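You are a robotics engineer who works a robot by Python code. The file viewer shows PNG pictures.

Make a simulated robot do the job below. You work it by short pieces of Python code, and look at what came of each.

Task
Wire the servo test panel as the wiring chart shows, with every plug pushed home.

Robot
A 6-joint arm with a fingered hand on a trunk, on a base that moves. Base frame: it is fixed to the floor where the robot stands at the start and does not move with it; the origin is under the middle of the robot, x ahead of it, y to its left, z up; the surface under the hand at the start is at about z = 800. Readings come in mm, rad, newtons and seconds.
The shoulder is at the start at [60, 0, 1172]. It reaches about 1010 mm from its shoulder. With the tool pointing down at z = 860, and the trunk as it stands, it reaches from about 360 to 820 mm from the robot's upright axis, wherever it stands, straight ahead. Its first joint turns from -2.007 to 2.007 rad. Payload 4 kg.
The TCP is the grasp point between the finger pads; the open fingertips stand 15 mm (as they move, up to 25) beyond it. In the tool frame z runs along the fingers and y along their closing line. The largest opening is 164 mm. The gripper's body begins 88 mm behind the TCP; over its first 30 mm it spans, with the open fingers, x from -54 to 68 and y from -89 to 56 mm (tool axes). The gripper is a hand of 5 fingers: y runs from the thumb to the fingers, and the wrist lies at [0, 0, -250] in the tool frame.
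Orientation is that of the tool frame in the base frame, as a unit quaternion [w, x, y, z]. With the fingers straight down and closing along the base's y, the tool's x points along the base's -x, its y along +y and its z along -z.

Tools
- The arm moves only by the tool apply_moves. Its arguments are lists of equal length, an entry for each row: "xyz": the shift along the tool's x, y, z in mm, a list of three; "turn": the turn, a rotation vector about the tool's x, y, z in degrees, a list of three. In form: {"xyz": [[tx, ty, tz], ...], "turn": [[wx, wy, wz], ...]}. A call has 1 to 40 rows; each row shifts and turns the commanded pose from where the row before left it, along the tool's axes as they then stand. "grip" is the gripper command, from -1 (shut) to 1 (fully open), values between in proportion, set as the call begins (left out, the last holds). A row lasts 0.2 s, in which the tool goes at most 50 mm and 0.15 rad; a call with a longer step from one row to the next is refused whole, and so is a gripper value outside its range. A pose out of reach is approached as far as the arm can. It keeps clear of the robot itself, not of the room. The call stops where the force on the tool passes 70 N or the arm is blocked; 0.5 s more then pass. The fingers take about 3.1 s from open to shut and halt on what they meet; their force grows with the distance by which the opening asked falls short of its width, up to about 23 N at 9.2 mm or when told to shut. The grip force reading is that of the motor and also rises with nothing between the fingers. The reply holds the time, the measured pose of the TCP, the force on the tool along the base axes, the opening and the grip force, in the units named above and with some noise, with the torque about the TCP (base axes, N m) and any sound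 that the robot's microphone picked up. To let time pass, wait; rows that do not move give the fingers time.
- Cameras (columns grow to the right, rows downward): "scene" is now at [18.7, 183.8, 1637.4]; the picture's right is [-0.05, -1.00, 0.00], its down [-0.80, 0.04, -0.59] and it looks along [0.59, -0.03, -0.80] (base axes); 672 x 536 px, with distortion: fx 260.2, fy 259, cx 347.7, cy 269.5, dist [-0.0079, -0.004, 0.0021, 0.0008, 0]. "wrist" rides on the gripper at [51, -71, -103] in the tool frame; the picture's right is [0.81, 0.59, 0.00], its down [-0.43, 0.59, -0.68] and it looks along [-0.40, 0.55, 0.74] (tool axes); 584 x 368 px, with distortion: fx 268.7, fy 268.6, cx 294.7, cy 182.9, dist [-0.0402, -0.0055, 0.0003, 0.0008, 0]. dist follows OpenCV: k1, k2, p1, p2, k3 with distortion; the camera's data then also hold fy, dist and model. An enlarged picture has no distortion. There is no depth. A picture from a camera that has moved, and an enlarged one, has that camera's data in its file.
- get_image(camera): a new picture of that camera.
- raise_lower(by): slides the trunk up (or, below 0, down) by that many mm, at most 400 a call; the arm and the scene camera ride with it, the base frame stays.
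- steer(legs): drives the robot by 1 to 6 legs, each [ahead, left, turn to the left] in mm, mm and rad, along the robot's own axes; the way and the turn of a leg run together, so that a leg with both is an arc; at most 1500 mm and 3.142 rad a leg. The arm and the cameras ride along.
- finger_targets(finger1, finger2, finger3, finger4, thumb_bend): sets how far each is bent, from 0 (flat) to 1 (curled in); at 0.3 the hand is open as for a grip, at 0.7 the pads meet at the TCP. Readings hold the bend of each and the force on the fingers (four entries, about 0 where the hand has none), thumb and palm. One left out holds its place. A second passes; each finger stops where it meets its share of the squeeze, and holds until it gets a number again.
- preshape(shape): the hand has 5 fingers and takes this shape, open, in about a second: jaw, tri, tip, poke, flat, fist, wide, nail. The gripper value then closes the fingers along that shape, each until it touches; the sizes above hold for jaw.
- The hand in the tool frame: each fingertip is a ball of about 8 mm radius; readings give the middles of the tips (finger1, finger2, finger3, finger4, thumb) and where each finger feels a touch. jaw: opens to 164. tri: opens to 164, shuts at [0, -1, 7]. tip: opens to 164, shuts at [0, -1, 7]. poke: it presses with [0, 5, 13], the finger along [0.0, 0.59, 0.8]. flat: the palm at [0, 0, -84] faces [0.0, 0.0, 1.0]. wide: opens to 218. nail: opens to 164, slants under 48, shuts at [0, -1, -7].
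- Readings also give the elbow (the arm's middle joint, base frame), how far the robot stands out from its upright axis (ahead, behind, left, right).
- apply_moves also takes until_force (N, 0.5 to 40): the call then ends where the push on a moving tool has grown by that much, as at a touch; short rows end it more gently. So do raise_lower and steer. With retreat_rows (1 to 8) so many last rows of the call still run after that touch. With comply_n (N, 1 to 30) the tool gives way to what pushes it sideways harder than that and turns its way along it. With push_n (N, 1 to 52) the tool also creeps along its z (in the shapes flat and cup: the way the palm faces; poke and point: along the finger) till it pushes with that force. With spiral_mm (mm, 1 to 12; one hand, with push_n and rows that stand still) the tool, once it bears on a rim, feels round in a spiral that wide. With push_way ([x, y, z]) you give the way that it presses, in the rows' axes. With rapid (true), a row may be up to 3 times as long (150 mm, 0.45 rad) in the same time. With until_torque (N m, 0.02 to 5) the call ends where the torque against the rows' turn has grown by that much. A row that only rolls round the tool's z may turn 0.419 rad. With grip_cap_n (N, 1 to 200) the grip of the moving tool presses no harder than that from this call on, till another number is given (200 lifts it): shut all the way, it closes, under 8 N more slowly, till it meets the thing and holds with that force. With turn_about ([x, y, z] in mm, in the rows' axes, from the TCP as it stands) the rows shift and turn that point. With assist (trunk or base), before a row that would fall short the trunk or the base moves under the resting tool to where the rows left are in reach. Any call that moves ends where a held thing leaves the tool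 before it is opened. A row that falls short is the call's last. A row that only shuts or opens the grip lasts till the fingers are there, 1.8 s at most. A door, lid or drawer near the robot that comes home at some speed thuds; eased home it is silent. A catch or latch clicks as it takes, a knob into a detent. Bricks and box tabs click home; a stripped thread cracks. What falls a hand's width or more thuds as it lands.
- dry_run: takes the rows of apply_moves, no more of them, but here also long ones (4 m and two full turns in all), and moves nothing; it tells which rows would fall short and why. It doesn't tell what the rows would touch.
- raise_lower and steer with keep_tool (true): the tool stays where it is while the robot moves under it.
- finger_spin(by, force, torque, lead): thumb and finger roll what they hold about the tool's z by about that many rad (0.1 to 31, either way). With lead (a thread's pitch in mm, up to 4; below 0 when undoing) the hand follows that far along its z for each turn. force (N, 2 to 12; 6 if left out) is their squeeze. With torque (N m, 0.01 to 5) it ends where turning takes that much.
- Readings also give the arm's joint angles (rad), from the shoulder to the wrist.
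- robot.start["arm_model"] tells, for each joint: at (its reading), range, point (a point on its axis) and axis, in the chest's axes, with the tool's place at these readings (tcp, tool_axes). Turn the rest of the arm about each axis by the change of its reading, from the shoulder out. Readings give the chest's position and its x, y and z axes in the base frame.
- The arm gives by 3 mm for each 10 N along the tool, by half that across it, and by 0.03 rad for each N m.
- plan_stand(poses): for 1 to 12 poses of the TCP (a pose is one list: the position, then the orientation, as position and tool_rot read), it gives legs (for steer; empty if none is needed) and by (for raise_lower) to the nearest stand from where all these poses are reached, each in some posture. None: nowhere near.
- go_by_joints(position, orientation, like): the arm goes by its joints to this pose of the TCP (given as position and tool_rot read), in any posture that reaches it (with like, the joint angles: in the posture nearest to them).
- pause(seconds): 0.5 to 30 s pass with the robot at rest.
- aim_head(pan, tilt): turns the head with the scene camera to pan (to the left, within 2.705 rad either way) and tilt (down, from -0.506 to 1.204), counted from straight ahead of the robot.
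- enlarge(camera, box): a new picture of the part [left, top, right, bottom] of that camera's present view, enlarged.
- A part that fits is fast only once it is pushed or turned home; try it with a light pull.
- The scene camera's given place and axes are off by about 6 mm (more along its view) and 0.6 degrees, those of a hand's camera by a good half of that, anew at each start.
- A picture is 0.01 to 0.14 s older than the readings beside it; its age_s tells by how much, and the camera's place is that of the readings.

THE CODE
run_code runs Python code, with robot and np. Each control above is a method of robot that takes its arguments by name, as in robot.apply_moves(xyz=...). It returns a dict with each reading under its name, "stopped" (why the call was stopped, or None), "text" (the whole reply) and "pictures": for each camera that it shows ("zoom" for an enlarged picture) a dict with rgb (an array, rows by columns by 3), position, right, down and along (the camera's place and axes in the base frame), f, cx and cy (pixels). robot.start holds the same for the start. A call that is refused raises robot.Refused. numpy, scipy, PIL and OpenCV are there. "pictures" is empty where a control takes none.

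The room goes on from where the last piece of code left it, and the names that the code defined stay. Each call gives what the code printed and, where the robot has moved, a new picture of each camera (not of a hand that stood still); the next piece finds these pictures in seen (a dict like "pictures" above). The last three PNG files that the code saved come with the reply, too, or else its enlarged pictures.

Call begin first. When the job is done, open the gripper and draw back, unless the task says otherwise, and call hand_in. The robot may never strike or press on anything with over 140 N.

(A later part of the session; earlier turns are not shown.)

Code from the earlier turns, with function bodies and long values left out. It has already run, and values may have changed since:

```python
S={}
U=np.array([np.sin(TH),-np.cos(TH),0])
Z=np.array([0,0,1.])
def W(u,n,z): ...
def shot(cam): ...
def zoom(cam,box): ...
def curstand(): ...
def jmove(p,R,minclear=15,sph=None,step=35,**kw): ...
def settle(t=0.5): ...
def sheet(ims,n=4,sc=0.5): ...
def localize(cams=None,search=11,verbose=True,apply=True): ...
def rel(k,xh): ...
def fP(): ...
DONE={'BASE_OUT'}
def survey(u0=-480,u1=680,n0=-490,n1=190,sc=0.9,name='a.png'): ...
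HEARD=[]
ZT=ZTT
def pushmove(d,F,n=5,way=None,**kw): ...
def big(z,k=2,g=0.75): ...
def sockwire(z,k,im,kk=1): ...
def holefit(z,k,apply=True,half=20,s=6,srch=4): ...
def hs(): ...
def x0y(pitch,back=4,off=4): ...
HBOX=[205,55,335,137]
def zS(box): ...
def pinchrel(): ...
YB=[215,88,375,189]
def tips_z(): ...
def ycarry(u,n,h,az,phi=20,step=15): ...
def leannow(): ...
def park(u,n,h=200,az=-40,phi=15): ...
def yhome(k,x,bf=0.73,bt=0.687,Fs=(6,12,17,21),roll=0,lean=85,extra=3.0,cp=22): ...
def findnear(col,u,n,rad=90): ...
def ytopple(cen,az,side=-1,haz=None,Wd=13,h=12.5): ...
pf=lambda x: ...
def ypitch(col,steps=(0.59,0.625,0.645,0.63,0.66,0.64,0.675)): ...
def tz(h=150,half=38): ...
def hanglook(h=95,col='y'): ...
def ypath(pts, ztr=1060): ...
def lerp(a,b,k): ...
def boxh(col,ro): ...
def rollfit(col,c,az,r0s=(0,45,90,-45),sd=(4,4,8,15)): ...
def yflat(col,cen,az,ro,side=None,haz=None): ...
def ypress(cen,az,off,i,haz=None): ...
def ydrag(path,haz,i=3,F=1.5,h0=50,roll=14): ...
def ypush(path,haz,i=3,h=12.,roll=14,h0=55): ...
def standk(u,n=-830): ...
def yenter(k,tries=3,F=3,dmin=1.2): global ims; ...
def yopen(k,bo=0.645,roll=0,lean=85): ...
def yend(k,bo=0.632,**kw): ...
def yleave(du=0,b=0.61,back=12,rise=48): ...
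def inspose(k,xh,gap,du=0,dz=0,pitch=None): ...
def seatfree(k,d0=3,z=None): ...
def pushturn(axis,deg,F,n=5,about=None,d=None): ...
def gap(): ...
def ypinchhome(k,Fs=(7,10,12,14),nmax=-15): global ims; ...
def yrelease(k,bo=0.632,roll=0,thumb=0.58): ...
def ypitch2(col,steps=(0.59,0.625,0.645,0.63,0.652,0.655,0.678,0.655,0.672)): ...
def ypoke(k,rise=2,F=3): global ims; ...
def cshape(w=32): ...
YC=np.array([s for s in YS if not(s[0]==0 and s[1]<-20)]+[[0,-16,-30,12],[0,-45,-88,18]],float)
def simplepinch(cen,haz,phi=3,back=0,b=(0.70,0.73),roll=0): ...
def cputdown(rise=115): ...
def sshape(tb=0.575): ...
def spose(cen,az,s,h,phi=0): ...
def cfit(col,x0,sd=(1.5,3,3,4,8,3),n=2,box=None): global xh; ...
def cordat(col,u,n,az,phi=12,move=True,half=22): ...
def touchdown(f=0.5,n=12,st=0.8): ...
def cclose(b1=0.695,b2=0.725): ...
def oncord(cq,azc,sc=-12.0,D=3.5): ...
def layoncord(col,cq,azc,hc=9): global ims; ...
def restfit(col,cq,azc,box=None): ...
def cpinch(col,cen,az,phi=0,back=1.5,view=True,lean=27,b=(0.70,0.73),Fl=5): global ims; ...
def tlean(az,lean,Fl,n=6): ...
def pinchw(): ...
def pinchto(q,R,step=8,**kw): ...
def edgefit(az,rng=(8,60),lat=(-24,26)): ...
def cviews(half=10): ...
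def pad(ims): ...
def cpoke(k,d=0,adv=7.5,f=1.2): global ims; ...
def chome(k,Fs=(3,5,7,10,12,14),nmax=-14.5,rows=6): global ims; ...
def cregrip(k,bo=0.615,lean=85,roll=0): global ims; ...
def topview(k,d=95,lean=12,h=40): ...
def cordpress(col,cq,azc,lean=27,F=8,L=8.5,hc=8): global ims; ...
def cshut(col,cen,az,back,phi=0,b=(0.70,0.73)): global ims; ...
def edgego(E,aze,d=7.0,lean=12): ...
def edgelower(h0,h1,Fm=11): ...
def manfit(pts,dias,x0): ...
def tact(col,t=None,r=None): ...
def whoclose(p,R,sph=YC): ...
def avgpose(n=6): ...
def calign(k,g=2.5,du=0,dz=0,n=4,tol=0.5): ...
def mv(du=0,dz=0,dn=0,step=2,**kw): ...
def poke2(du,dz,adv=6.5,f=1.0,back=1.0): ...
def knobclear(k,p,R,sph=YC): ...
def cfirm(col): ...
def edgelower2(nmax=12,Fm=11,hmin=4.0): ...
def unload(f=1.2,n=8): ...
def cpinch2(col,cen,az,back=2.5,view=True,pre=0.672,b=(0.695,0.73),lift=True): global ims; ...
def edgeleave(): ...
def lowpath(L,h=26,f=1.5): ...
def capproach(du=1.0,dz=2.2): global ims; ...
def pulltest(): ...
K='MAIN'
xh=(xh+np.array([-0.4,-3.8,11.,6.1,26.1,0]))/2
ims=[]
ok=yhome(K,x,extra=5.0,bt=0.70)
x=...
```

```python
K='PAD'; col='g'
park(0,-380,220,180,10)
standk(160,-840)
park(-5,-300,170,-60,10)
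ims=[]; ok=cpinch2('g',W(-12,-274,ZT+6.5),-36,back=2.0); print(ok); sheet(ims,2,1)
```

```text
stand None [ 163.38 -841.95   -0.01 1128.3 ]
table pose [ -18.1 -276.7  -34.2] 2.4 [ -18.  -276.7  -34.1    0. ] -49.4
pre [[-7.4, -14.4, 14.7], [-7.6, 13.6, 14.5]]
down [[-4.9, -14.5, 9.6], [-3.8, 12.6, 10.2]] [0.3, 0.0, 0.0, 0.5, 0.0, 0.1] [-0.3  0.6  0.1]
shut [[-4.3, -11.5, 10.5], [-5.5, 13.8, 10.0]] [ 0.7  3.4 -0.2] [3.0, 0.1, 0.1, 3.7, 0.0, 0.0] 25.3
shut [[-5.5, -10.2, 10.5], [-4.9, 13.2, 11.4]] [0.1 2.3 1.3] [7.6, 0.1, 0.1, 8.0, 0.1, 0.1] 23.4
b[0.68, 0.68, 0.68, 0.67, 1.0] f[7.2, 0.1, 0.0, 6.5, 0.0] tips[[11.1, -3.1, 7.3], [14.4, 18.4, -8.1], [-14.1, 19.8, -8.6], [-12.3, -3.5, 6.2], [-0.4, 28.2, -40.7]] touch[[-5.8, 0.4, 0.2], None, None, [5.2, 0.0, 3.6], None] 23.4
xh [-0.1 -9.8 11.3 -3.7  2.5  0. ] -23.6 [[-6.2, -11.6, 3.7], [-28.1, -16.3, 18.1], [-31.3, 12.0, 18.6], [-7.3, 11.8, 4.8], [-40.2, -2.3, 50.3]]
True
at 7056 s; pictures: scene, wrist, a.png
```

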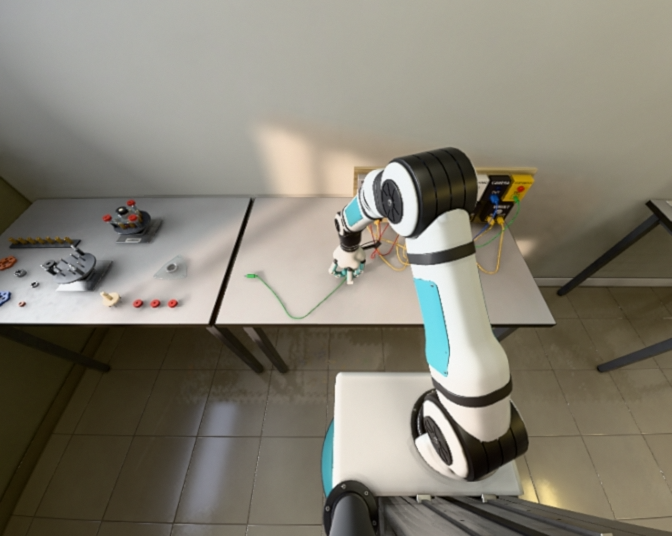

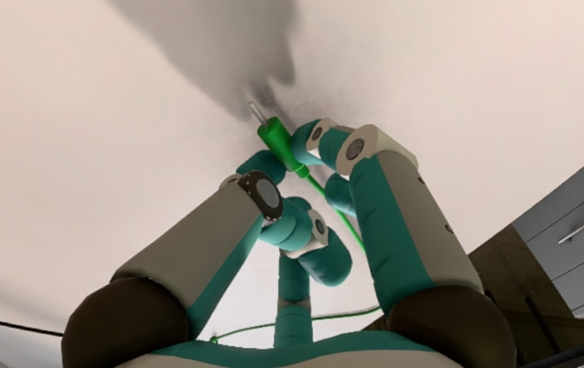

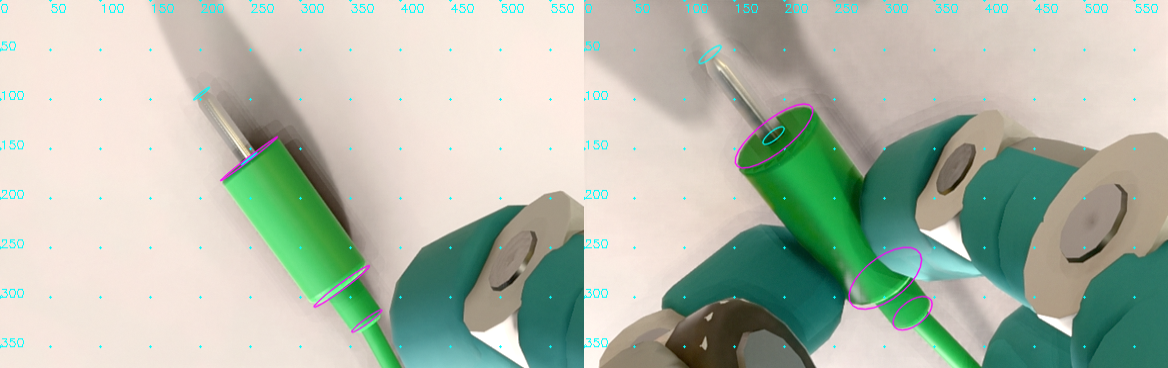

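```python
lowpath([(55,-305,-75,3),(180,-340,-98,5),(300,-370,-105,6)],h=26,f=1.5)
standk(380,-850)
lowpath([(420,-395,-112,7),(500,-415,-135,10),(535,-447,-180,14)],h=26,f=1.5)
E,aze=edgefit(180); ims=[S['ov'],cfit(col,xh,sd=(1.5,2,2,4,4,3),box=YB)]; sheet(ims,2,1)
```

```text
None [  56. -306.  826.] [-0.   0.1 -0.3] [6.9, 0.1, 0.0, 6.3, 0.0, 0.0] 23.4
None [ 180. -340.  823.] [-0.1 -0.1  0.1] [6.8, 0.0, 0.0, 6.5, 0.0, 0.1] 23.4
None [ 301. -368.  827.] [ 0.2  0.1 -0.3] [6.8, 0.0, 0.0, 6.2, 0.1, 0.0] 23.4
stand None [ 378.7  -849.95    0.   1128.5 ]
None [ 421. -396.  826.] [-0.3 -0.1  0. ] [6.6, 0.0, 0.0, 6.1, 0.0, 0.0] 23.4
None [ 500. -415.  828.] [-0.1 -0.   0.3] [6.6, 0.1, 0.0, 6.2, 0.1, 0.0] 23.4
None [ 535. -446.  826.] [-0.2  0.1  0.4] [6.5, 0.0, 0.0, 6.1, 0.0, 0.1] 23.4
edge [ 534.6 -469.6  799.7] az 180.0 23 25
xh [-0.3 -9.6 11.8 -3.1  2.9 -0. ] -31.9 [[-6.1, -11.8, 4.1], [-28.1, -16.3, 18.4], [-31.1, 12.1, 18.9], [-7.0, 11.6, 5.3], [-40.3, -2.7, 49.6]]
at 7093 s; pictures: scene, wrist, a.png
```

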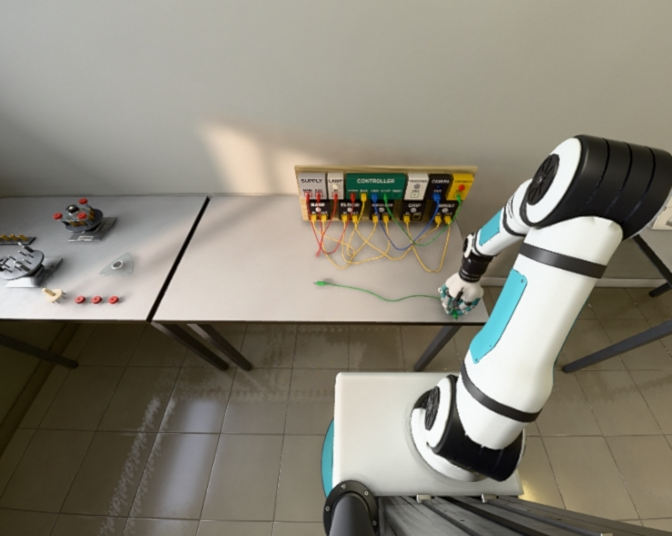

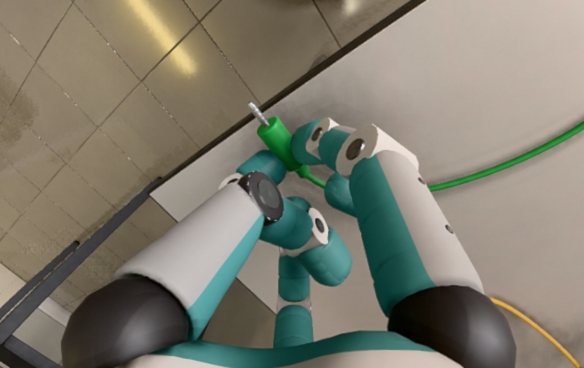

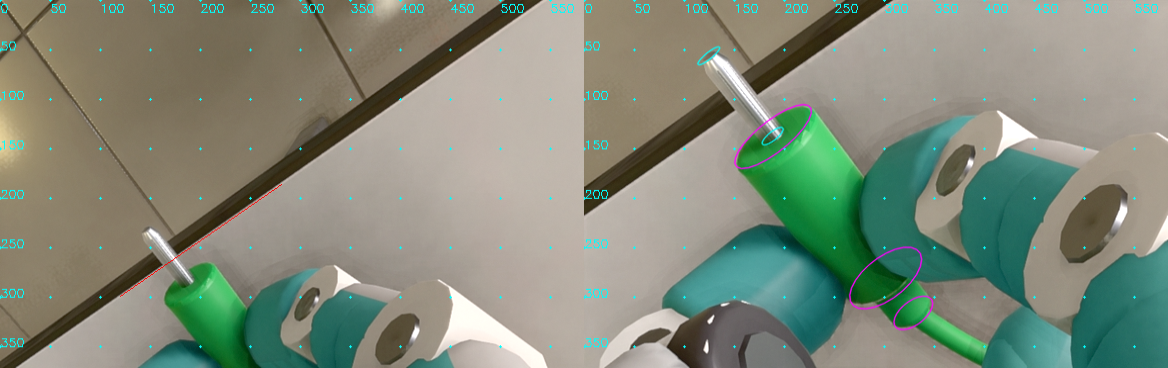

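```python
edgego(E,aze,d=7.2,lean=15); edgelower2(10); ims=[zoom('wrist',YB)['rgb']]; print(hs()); S['deep']=gap()<20
ims.append(cfit(col,x0y(30,7,2.0),sd=(1.5,2,2,5,10,3),box=YB,n=2)); sheet(ims,2,1)
```

```text
at 5.2 12.3 [ 0.1  0.2 -0.2] 23.4
5.5 11.8 [ 0.7  1.8 -0.6] [7.2, 0.0, 0.0, 7.3] 23.4
7.9 11.1 [ 0.4  3.8 -1.1] [8.0, 0.1, 0.0, 8.7] 23.1
8.1 10.8 [ 0.9  5.1 -1.4] [8.3, 0.0, 0.0, 9.0] 23.1
7.7 9.8 [ 0.6  4.6 -1.9] [7.7, 0.1, 0.0, 7.9] 23.1
8.4 8.9 [ 0.6  3.2 -2.5] [8.1, 0.1, 0.0, 8.1] 22.7
8.9 8.3 [ 0.8  3.8 -2.7] [8.2, 0.0, 0.1, 8.6] 22.3
8.9 7.9 [-0.6  4.6 -3.1] [8.8, 0.1, 0.0, 8.1] 22.3
9.2 7.6 [ 0.1  6.9 -3.2] [9.4, 0.1, 0.1, 9.8] 22.8
9.5 6.0 [ 1.1  8.4 -1.9] [9.7, 0.1, 0.0, 10.5] 22.1
9.2 5.7 [ 0.3  9.3 -3.1] [9.8, 0.0, 0.1, 10.9] 22.0
b[0.68, 0.68, 0.68, 0.67, 1.0] f[9.8, 0.0, 0.1, 10.9, 0.1] tips[[10.4, -4.1, 6.3], [14.4, 18.4, -8.1], [-14.1, 19.8, -8.6], [-11.6, -4.2, 6.9], [0.0, 27.9, -41.4]] touch[[-5.6, -0.9, 0.9], None, None, [4.6, 0.4, 2.4], None]
xh [ -0.4 -11.   13.6  -2.9  25.8   0. ] -36.3 [[-8.8, -11.2, 3.5], [-35.1, -16.6, 6.7], [-38.0, 11.8, 6.5], [-9.6, 10.7, 3.0], [-58.8, -3.4, 32.6]]
at 7107 s; pictures: scene, wrist, a.png
```

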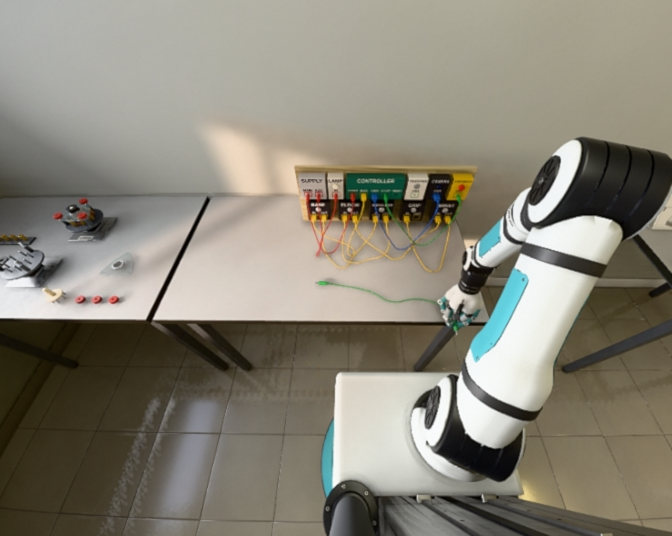

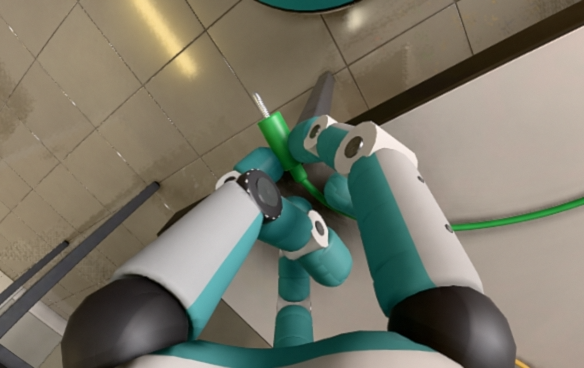

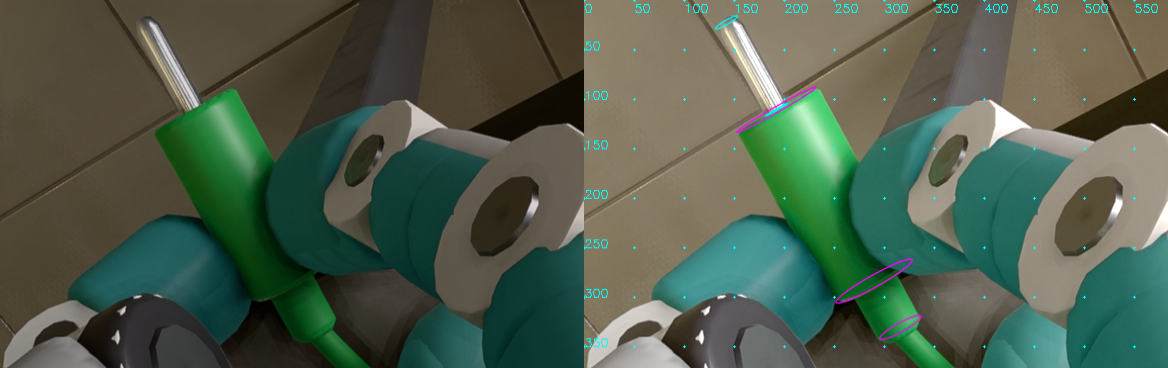

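```python
for i in range(4):
    mv(dz=-0.8,dn=-0.55,step=1); print(round(pinchw()[2]-ZT,1),fP(),S['r']['finger forces'][:4],gap(),tips_z()[1:3].round(1))
    if fP()[1]>11.5 or gap()<20: break
S['deep']=gap()<20
ims=[cfit(col,x0y(42,8,2.0),sd=(1.5,2,2,5,10,3),box=YB,n=2)]; sheet(ims,2,1)
```

```text
5.2 [ 0.4  7.  -2.9] [9.5, 0.0, 0.0, 10.2] 22.6 [13.7 13.7]
5.0 [ 0.8  7.3 -2.5] [9.5, 0.0, 0.1, 10.3] 22.6 [13.5 13.5]
3.5 [ 0.8  4.9 -3.1] [8.5, 0.0, 0.0, 9.1] 22.9 [11.4 11.5]
2.8 [ 1.   6.  -3.1] [8.8, 0.0, 0.0, 9.6] 22.9 [10.9 10.9]
xh [ 0.7 -9.2 14.3 -6.8 46.2 -0. ] -29.4 [[-8.3, -11.3, 1.8], [-33.5, -17.8, -4.4], [-38.2, 10.4, -5.1], [-9.6, 11.6, 3.0], [-65.4, -6.6, 11.6]]
at 7111 s; pictures: scene, wrist, a.png
```

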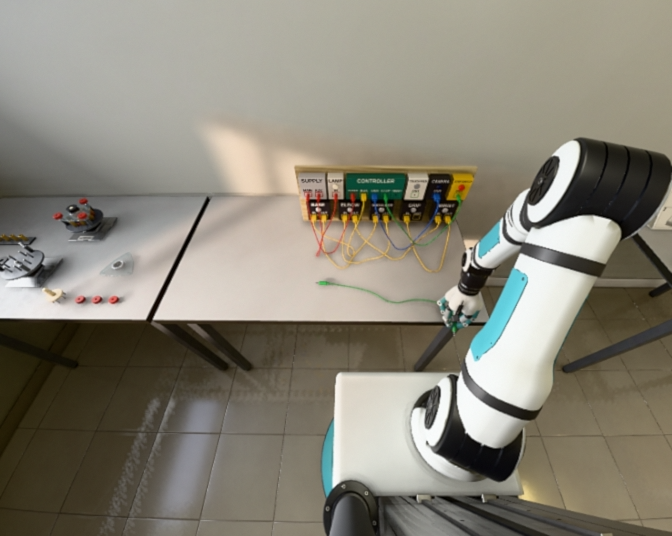

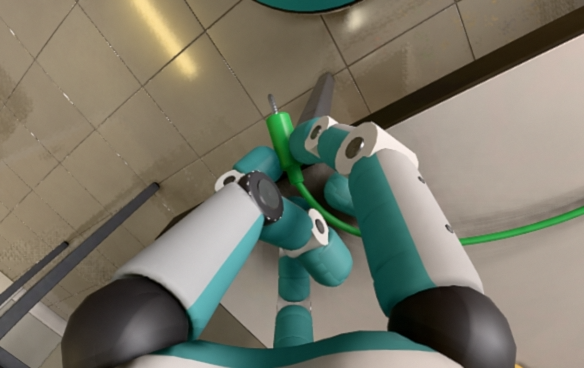

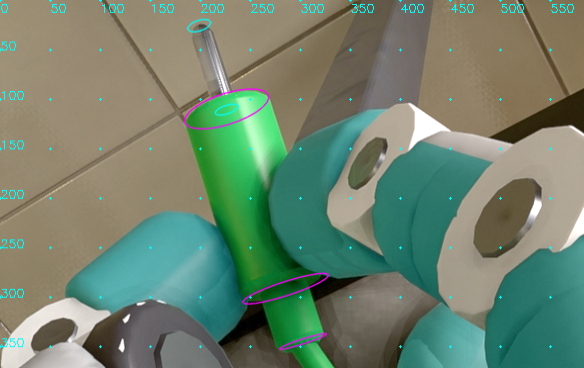

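```python
edgeleave()
ims=[cfit(col,x0y(37,8,2.5),sd=(1.5,2,2,5,8,3),box=YB,n=2)]
S['np']=0; S['roll']=0; S['dzs']=0
ycarry(520,-400,85,220,phi=26,step=12); print(gap())
ycarry(490,-345,125,265,phi=28,step=12); print(gap())
standk(700,-825)
ycarry(460,-280,160,305,phi=30,step=12); print(gap())
ycarry(440,-205,175,338,phi=34,step=12); print(gap())
ims.append(cfit(col,xh,sd=(1.5,2,2,4,6,3),box=YB,n=2))
p,R=inspose(K,xh,45); jmove(p,R,sph=YC,step=8,minclear=5); settle(0.6); print(S['r']['joint angles'],gap())
try: localize()
except Exception as e: print(e)
ims.append(cfit(col,xh,sd=(1.5,2,2,4,6,3),box=YB,n=2)); print(rel(K,xh))
c=shot('wrist'); im=big(c,1)
for k in ['PAD','TOUCH','GRIP_OUT']: im=sockwire(c,k,im,1)
ims.append(im); sheet(ims,2,1)
```

```text
b[0.69, 0.68, 0.68, 0.67, 1.0] f[6.7, 0.0, 0.1, 6.3, 0.0] tips[[10.5, -2.7, 6.1], [14.4, 18.4, -8.1], [-14.1, 19.8, -8.6], [-12.1, -3.6, 7.2], [0.2, 28.0, -40.9]] touch[[-6.1, 1.1, 1.4], None, None, [5.4, 0.7, 0.4], None] 22.6 [ 0.3 -0.  -0. ]
xh [ 0.3 -8.6 14.7 -6.6 32.7  0. ] -31.1 [[-8.4, -11.2, 4.0], [-33.2, -18.0, 4.6], [-37.9, 10.2, 4.2], [-9.6, 11.4, 3.6], [-60.5, -6.8, 27.0]]
carry [ 520. -400.  886.] [-0.  -0.2 -0.2] [6.7, 0.0, 0.0, 6.3, 0.1, 0.0] [0.15, 0.517, 0.0, 2.002, -0.414, 0.97, -0.548]
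22.6
carry [ 489. -345.  925.] [-0.4 -0.5 -0.3] [6.6, 0.1, 0.0, 6.3, 0.1, 0.0] [-0.003, 0.393, 0.0, 2.079, -0.672, 0.841, -0.981]
22.6
stand None [ 688.97 -823.18    0.   1127.8 ]
carry [ 460. -282.  962.] [ 0.  -0.4  0.1] [6.6, 0.0, 0.0, 6.4, 0.0, 0.0] [-0.681, 0.49, 0.0, 1.815, -0.648, 0.983, -1.089]
22.6
carry [ 439. -205.  975.] [ 0.1 -0.1  0.2] [6.5, 0.0, 0.1, 6.3, 0.0, 0.0] [-0.613, 0.473, 0.0, 1.834, -0.853, 0.663, -1.504]
22.6
xh [ 0.1 -8.1 15.8 -7.9 33.5  0. ] -37.3 [[-8.4, -11.7, 5.1], [-33.0, -19.0, 5.3], [-38.4, 9.0, 5.0], [-10.1, 10.9, 4.7], [-61.1, -9.3, 27.8]]
[-0.442, 0.543, 0.0, 1.709, -0.506, 0.367, -2.405] 22.6
no frames
xh [ 0.6 -8.4 14.8 -9.1 30.8  0. ] -39.6 [[-7.7, -11.3, 4.6], [-32.1, -19.1, 6.0], [-38.1, 8.8, 5.7], [-9.9, 11.3, 4.1], [-59.4, -9.7, 29.8]]
[  3.4    0.7  -45.57]
at 7141 s; pictures: scene, wrist, a.png
```

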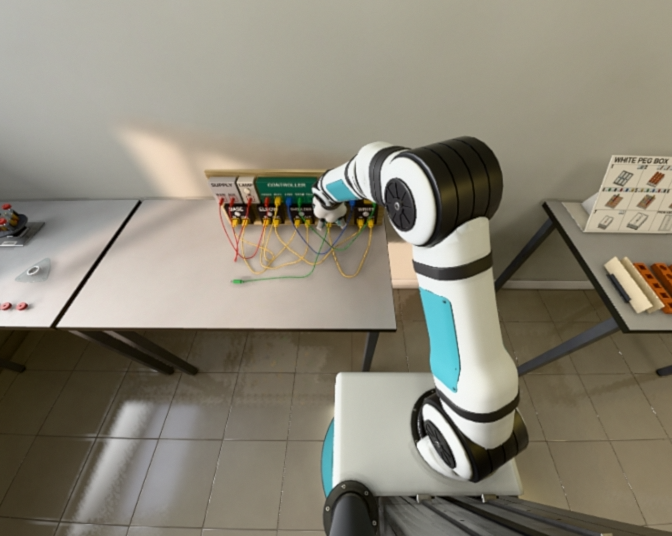

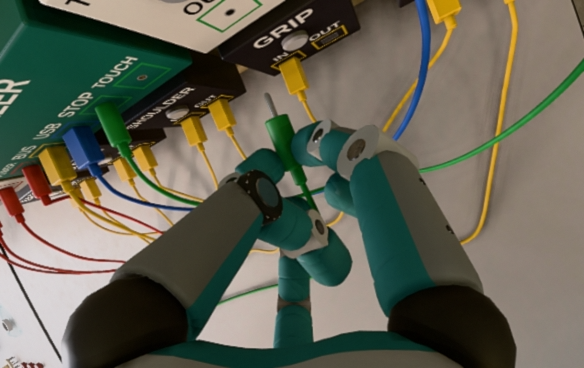

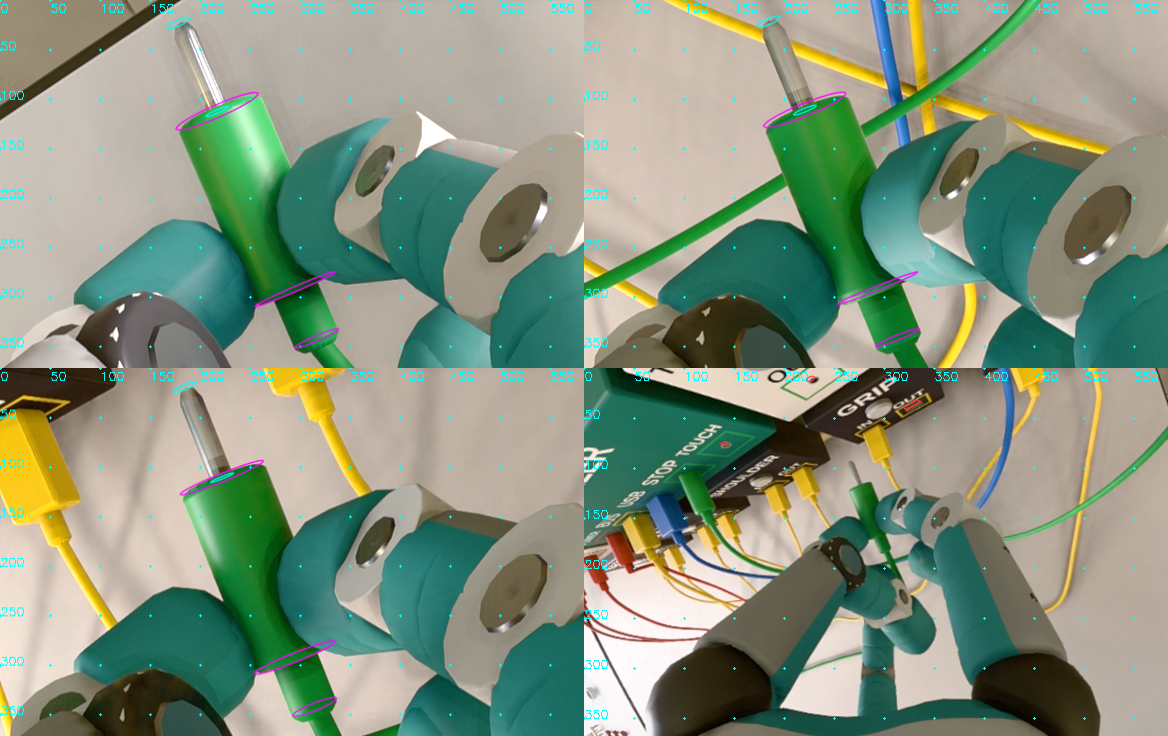

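```python
HB0=list(HBOX); HBOX[:]=[208,42,338,124]
print(hs()); capproach(du=0.4,dz=1.0); print(pinchrel(),knobclear(K,S['p'],S['R'])); whoclose(S['p'],S['R']); sheet(pad(ims),2,1)
```

```text
b[0.69, 0.68, 0.68, 0.67, 1.0] f[6.6, 0.0, 0.1, 6.4, 0.0] tips[[10.5, -2.7, 6.1], [14.4, 18.4, -8.1], [-14.1, 19.8, -8.6], [-12.1, -3.6, 7.2], [0.8, 28.1, -41.6]] touch[[-5.0, 0.4, 1.9], None, None, [4.7, 0.0, 1.3], None]
[-0.5 -0.2  0.3] 22.6
hole apparent 0.2,-1.0 score 87,91 -> du 0.6 dn -0.3 dz -0.0
hole apparent 0.0,0.1 score 97,93 -> du -0.0 dn 0.0 dz 0.0
xh [ 0.6 -8.6 14.5 -9.8 31.   0. ] -40.0 [[-7.6, -11.3, 4.2], [-32.0, -19.5, 5.5], [-38.2, 8.4, 5.2], [-10.1, 11.2, 3.7], [-59.5, -10.4, 29.2]]
[  1.41   0.67 -13.33]
hole apparent 1.7,1.9 score 106,89 -> du 1.0 dn 0.5 dz 0.0
[-0.45  0.97 -8.02]
hole apparent -5.4,-3.8 score 30,-4 -> du -4.0 dn -0.9 dz -0.0
[-1.21  1.08 -6.11] [-0.3 -0.3  0.2]
[ -1.6 -42.4   5.3] (25.1, [20.0, -7.0, 6.0, 9.0])
   [20. -7.  6.  9.] [450. -71. 977.] 27.2
   [-20.  -7.   6.   9.] [410. -78. 977.] 33.5
   [ 52. -17. -42.  12.] [ 484.  -82. 1024.] 34.9
   [  52.  -70. -110.   26.] [ 482.  -71. 1109.] 35.1
at 7153 s; pictures: scene, wrist, a.png
```

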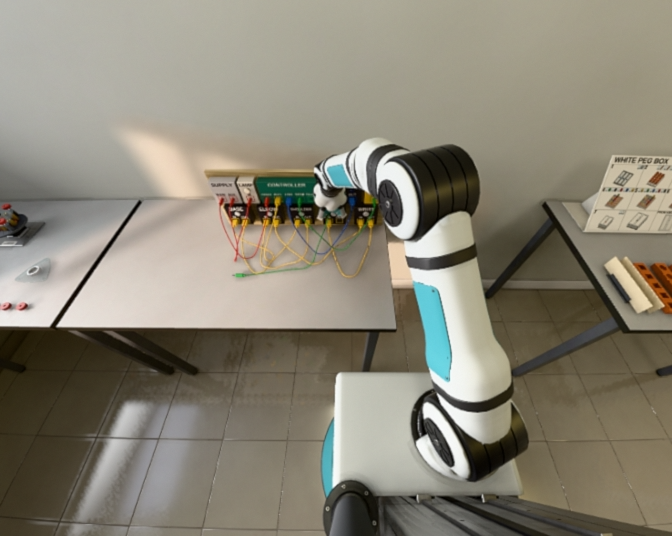

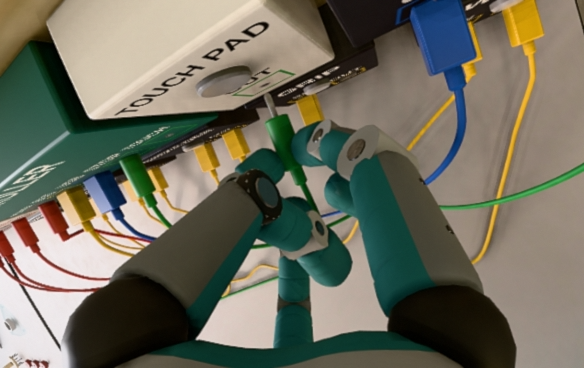

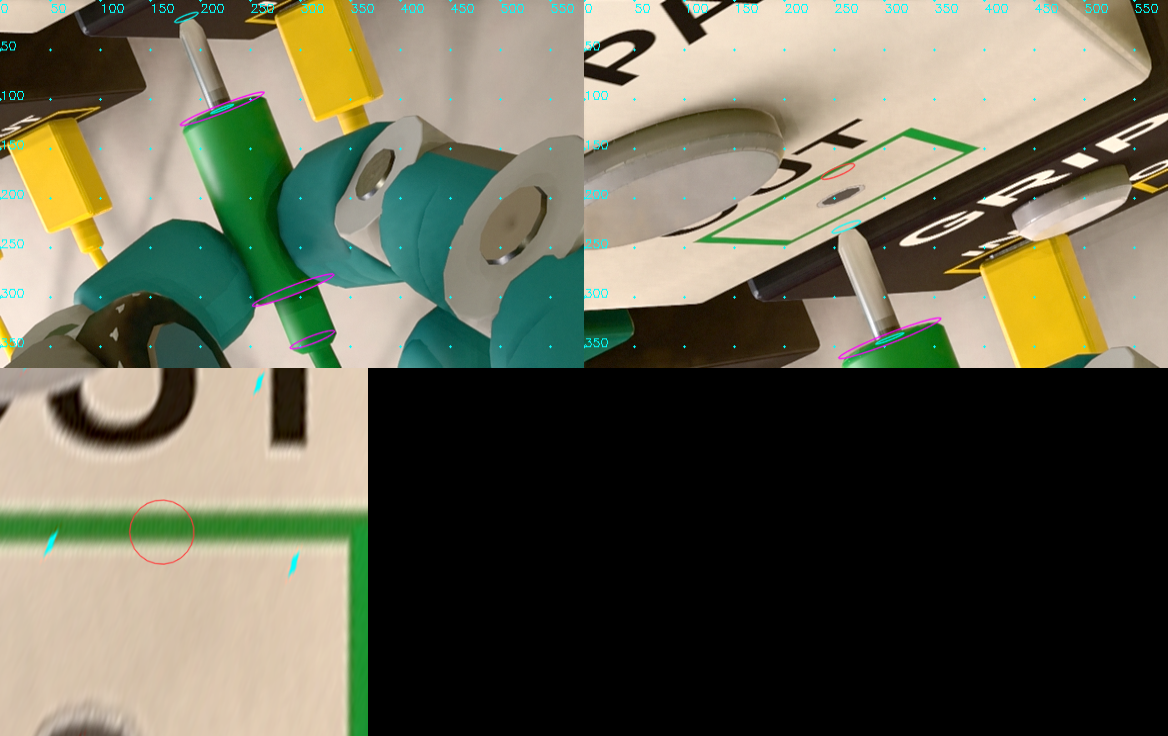

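```python
holefit(zS(HBOX),K,srch=13,half=29); holefit(zS(HBOX),K); print(rel(K,xh),pinchrel()); ims=cviews(); sheet(pad(ims),2,1)
```

```text
hole apparent -3.5,-8.9 score 47,58 -> du -0.1 dn -2.1 dz -0.1
hole apparent -0.8,-0.2 score 85,74 -> du -0.7 dn -0.0 dz -0.0
[-0.33  1.08 -3.94] [ -0.7 -40.3   5.3]
at 7153 s; pictures: a.png
```

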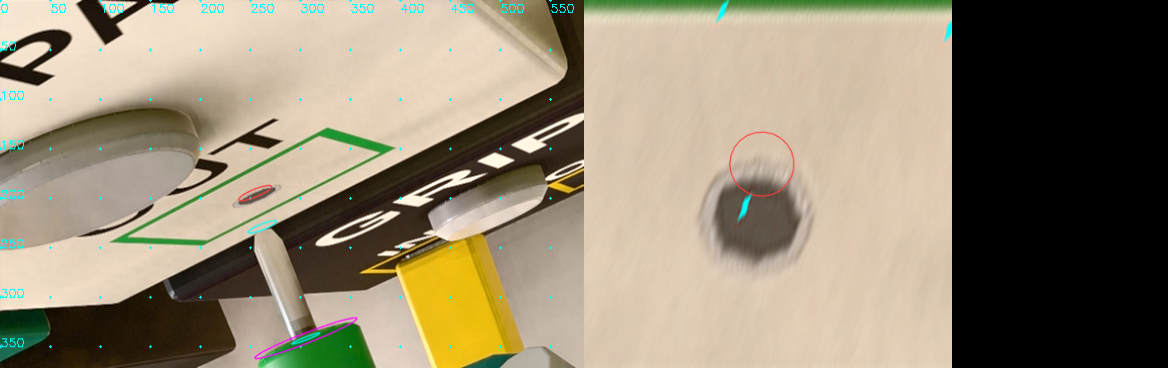

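```python
PB=[232,72,297,113]
ims=[]; poke2(0.1,0.0,back=-0.8,adv=9); print(pinchrel()); sheet(ims,1,1)
```

```text
poke True [-0.63  1.38 -2.48] [-0.62  1.38  3.98] [ 0.5 -0.1 -0.4] [6.8, 0.0, 0.0, 6.5, 0.1, 0.0] 22.2
[ -1.1 -33.1   5.2]
at 7157 s; pictures: scene, wrist, a.png
```

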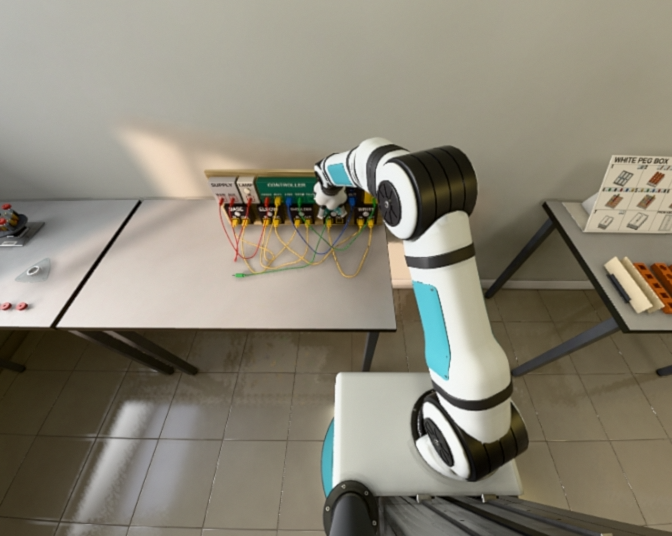

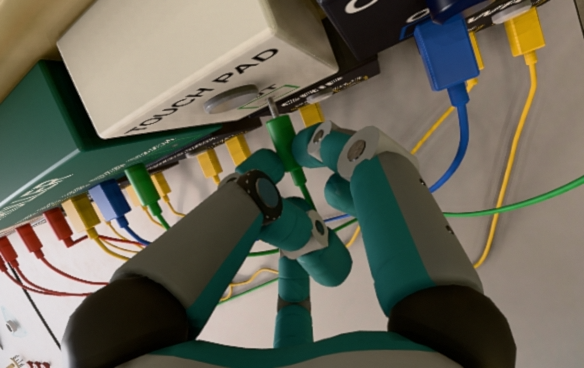

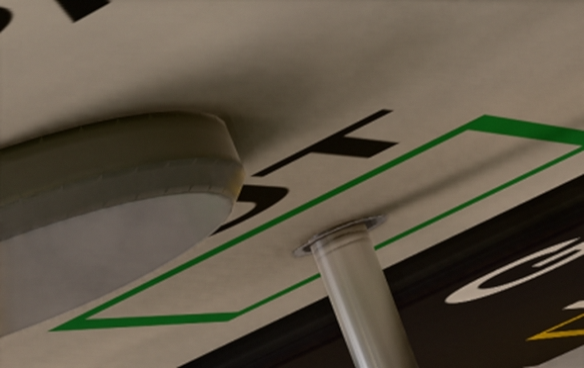

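```python
ims=[]; ok=chome(K,Fs=(2.5,4.5),nmax=-22)
pushmove(-Z*0.8+U*0.4,5,5); settle(0.5); print(pinchrel(),fP(),gap())
ok=chome(K,Fs=(6.5,8),nmax=-23); print(ok,hs(),knobclear(K,S['p'],S['R'])); sheet(ims,2,1)
```

```text
2.5 [ -0.8 -32.6   4.2] [-0.2  0.4 -2.2] [6.9, 0.0, 0.0, 6.7, 0.0, 0.1] 22.2
4.5 [ -0.6 -30.5   3.2] [-0.7  0.6 -3.1] [7.0, 0.1, 0.0, 6.9, 0.0, 0.0] 22.8
[  0.1 -29.9   4.5] [-0.4  0.4 -3.2] 22.8
6.5 [  0.4 -28.3   3.6] [-0.3  0.3 -4.4] [7.1, 0.0, 0.0, 7.4, 0.0, 0.0] 22.9
8 [  0.7 -25.6   2.8] [-0.1  1.  -6.6] [7.9, 0.0, 0.1, 7.8, 0.1, 0.0] 22.7
False b[0.7, 0.68, 0.68, 0.68, 1.0] f[7.9, 0.0, 0.1, 7.8, 0.1] tips[[10.1, 2.8, 5.0], [14.4, 18.4, -8.1], [-14.1, 19.8, -8.6], [-12.6, -0.8, 6.3], [0.5, 28.9, -40.6]] touch[[-6.0, -0.4, 2.7], None, None, [5.7, 0.6, 2.1], None] (5.7, [0.0, -16.0, -30.0, 12.0])
at 7168 s; pictures: scene, wrist, a.png
```

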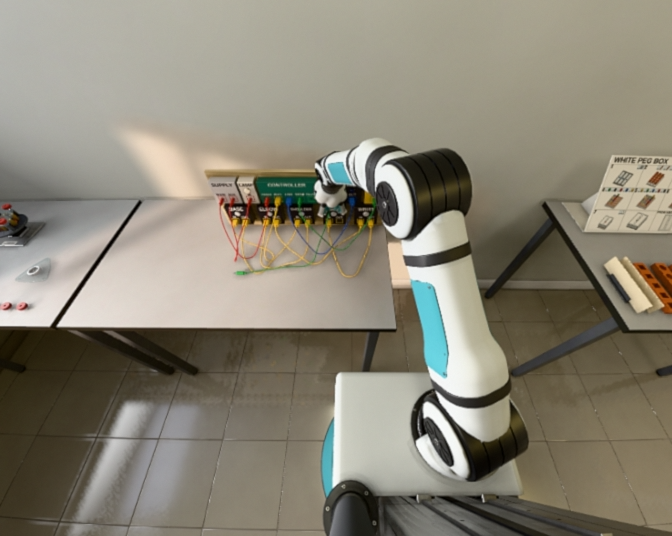

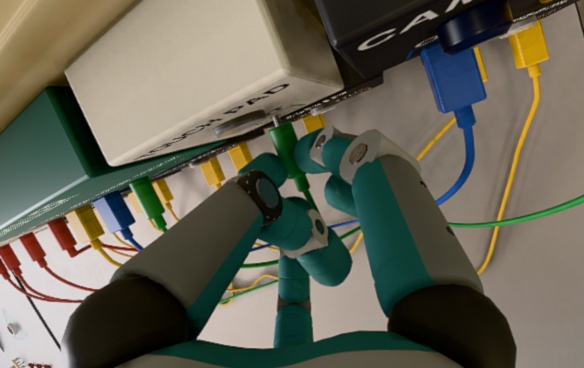

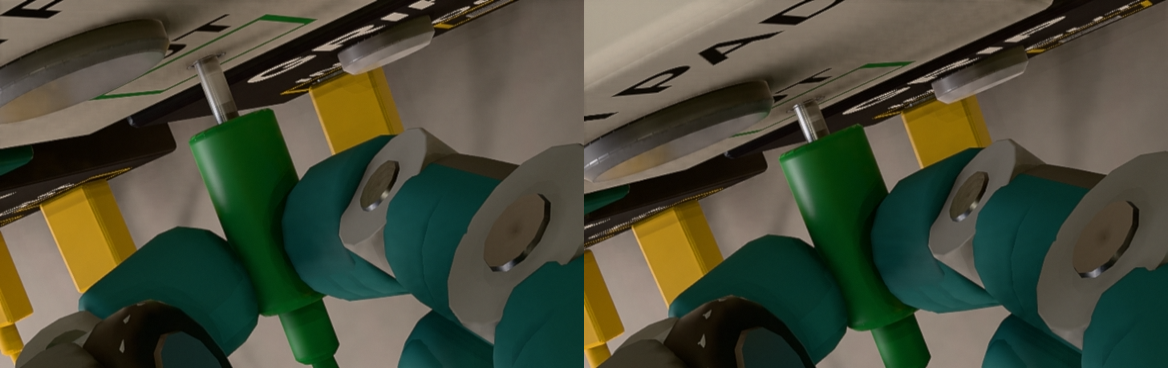

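```python
S['deep']=False; S['roll']=0; HBOX[:]=HB0
ims=[]; x=cregrip(K); print(x); ims.append(shot('wrist')['rgb']); sheet(ims,2,1)
```

```text
open [0.0, 0.0, 0.0, 0.0, 0.1, 0.1] [-0.  -0.1  0.2]
None [  0.2 -44.6   0.8] [-0.2  0.1  0.2] [0.0, 0.0, 0.0, 0.1, 0.0, 0.0]
no frames
hole apparent 0.4,0.5 score 32,24 -> du 0.2 dn 0.6 dz 0.2
seat [ 8.6 -1.6  2.7  0.  -0.2  0. ] -33.1 of 13.5
[ 8.647 -1.559  2.706  0.002 -0.178  0.008]
at 7186 s; pictures: scene, wrist, a.png
```

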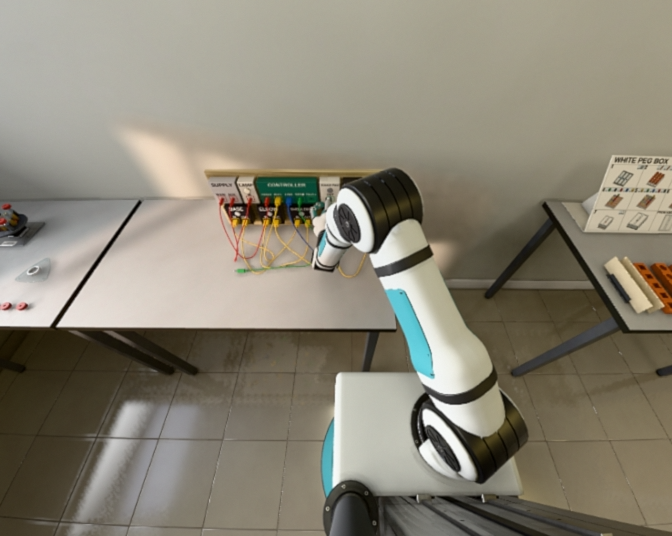

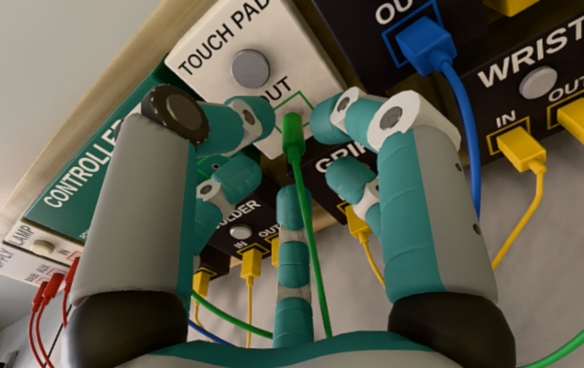

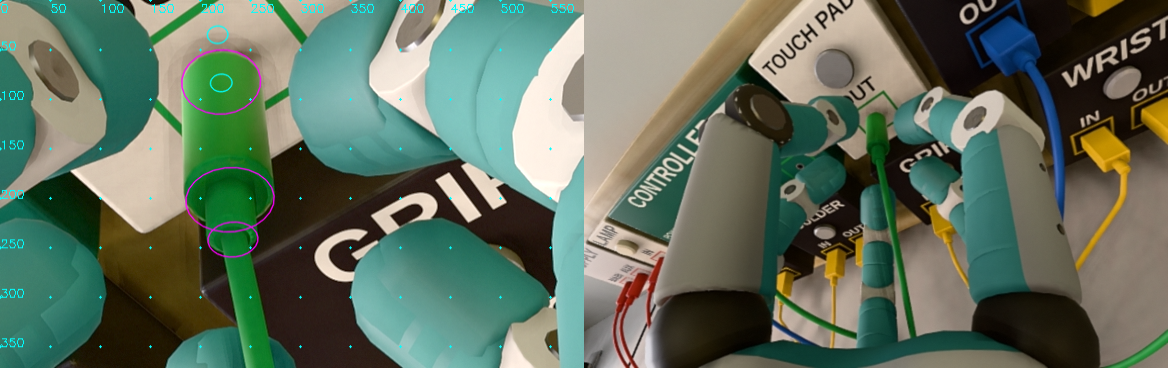

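```python
ims=[]; S['dzs']=-0.3; ok=yhome(K,x,extra=5.0,bt=0.70); print(ok,HEARD[-2:])
if ok:
    x=yopen(K); print(x); ims.append(shot('wrist')['rgb'])
sheet(ims,2,1)
```

```text
[ -0.1 -38.5  -0.5]
b[0.7, 0.68, 0.68, 0.69, 0.7] f[7.6, 4.9, 7.3, 0.0, 9.9] tips[[8.4, -2.5, 5.8], [6.4, 9.3, 7.5], [-6.7, 10.1, 7.9], [-10.4, -3.6, 7.4], [-0.6, -6.8, 5.8]] touch[[-3.8, 1.6, 0.8], [-2.6, -4.7, -0.7], [2.9, -5.2, -0.3], None, [0.9, 4.3, 1.8]] [-0.1  2.2 -1.5] [ 33.  10. -55.]
6 [ 0.2  1.7 -5.6] [64. 20. 21.] [ -2.1 -38.7   1. ] [7.8, 4.8, 4.8, 6.9, 9.1, 0.0]
12 [ 0.   1.2 -8.3] [ 47. -10. -27.] [ -0.9 -34.9   2. ] [8.3, 5.1, 5.5, 7.4, 8.5, 0.0]
HEARD 7196.4 snap
17 [  0.7   3.  -17.3] [41.  0.  4.] [  0.2 -33.    1.9] [9.9, 7.4, 7.4, 8.2, 11.7, 0.0]
home [  0.5   2.3 -14. ] [  0.2 -33.1   2.1]
True [(6978.1, 'snap'), (7196.4, 'snap')]
open [0.0, 0.0, 0.0, 0.0, 0.0, 0.0] [-0.3 -0.2 -0.1]
hole apparent 0.2,-0.5 score 63,54 -> du 0.4 dn -0.6 dz -0.2
seat [15.2 -2.5  4.1 -0.  -0.1 -0.4] -31.0 of 13.5
[15.176 -2.526  4.07  -0.001 -0.078 -0.354]
at 7204 s; pictures: scene, wrist, a.png
```

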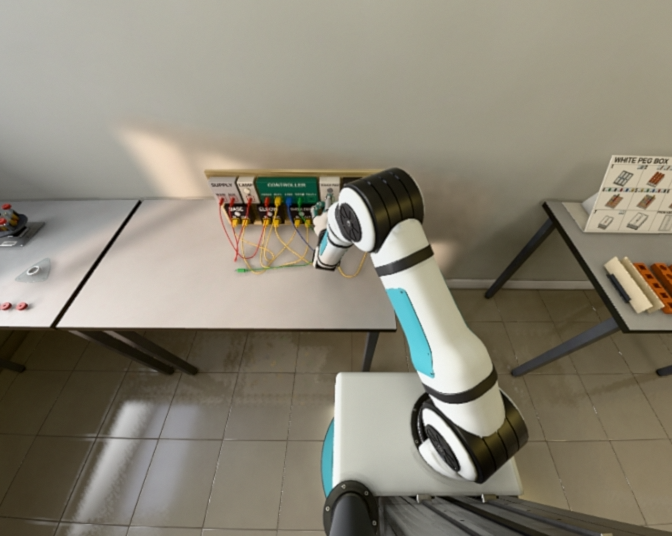

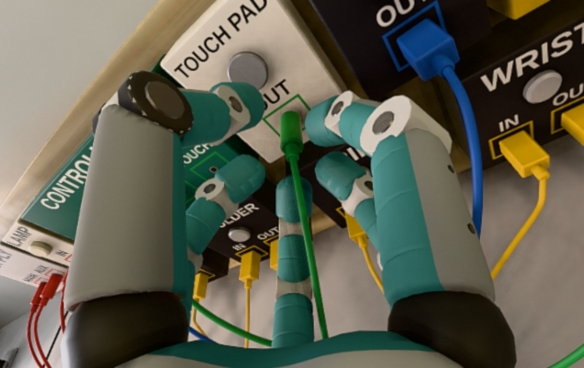

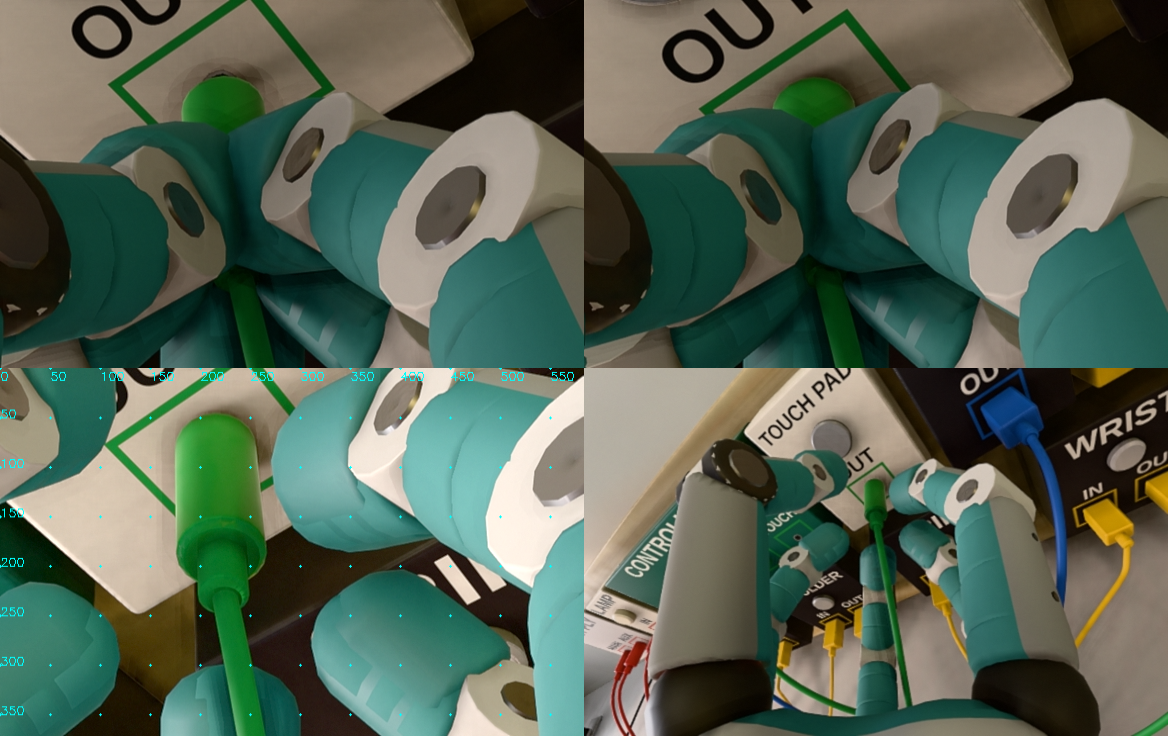

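```python
print(yleave(du=0))
park(450,-330,230,-60,10); cshape(32)
park(450,-400,230,180,10)
standk(260,-840)
park(560,-400,260,150,10)
survey(-480,680,-490,-30,1.0,'b.png'); print(len(DONE),curstand())
```

```text
True
b[0.64, 0.68, 0.68, 0.64, 1.0] f[0.0, 0.1, 0.0, 0.1, 0.0] tips[[19.7, -5.9, 7.2], [14.6, 18.9, -7.5], [-13.5, 18.7, -7.9], [-18.8, -6.0, 7.3], [-0.4, 28.0, -40.8]] touch[None, None, None, None, None]
stand None [ 260.19 -842.22   -0.01 1128.5 ]
19 (np.float64(260.18558555858493), np.float64(-842.2151256597247), np.float64(-0.007310634127855792), 1128.5)
at 7246 s; pictures: scene, wrist, b.png
```

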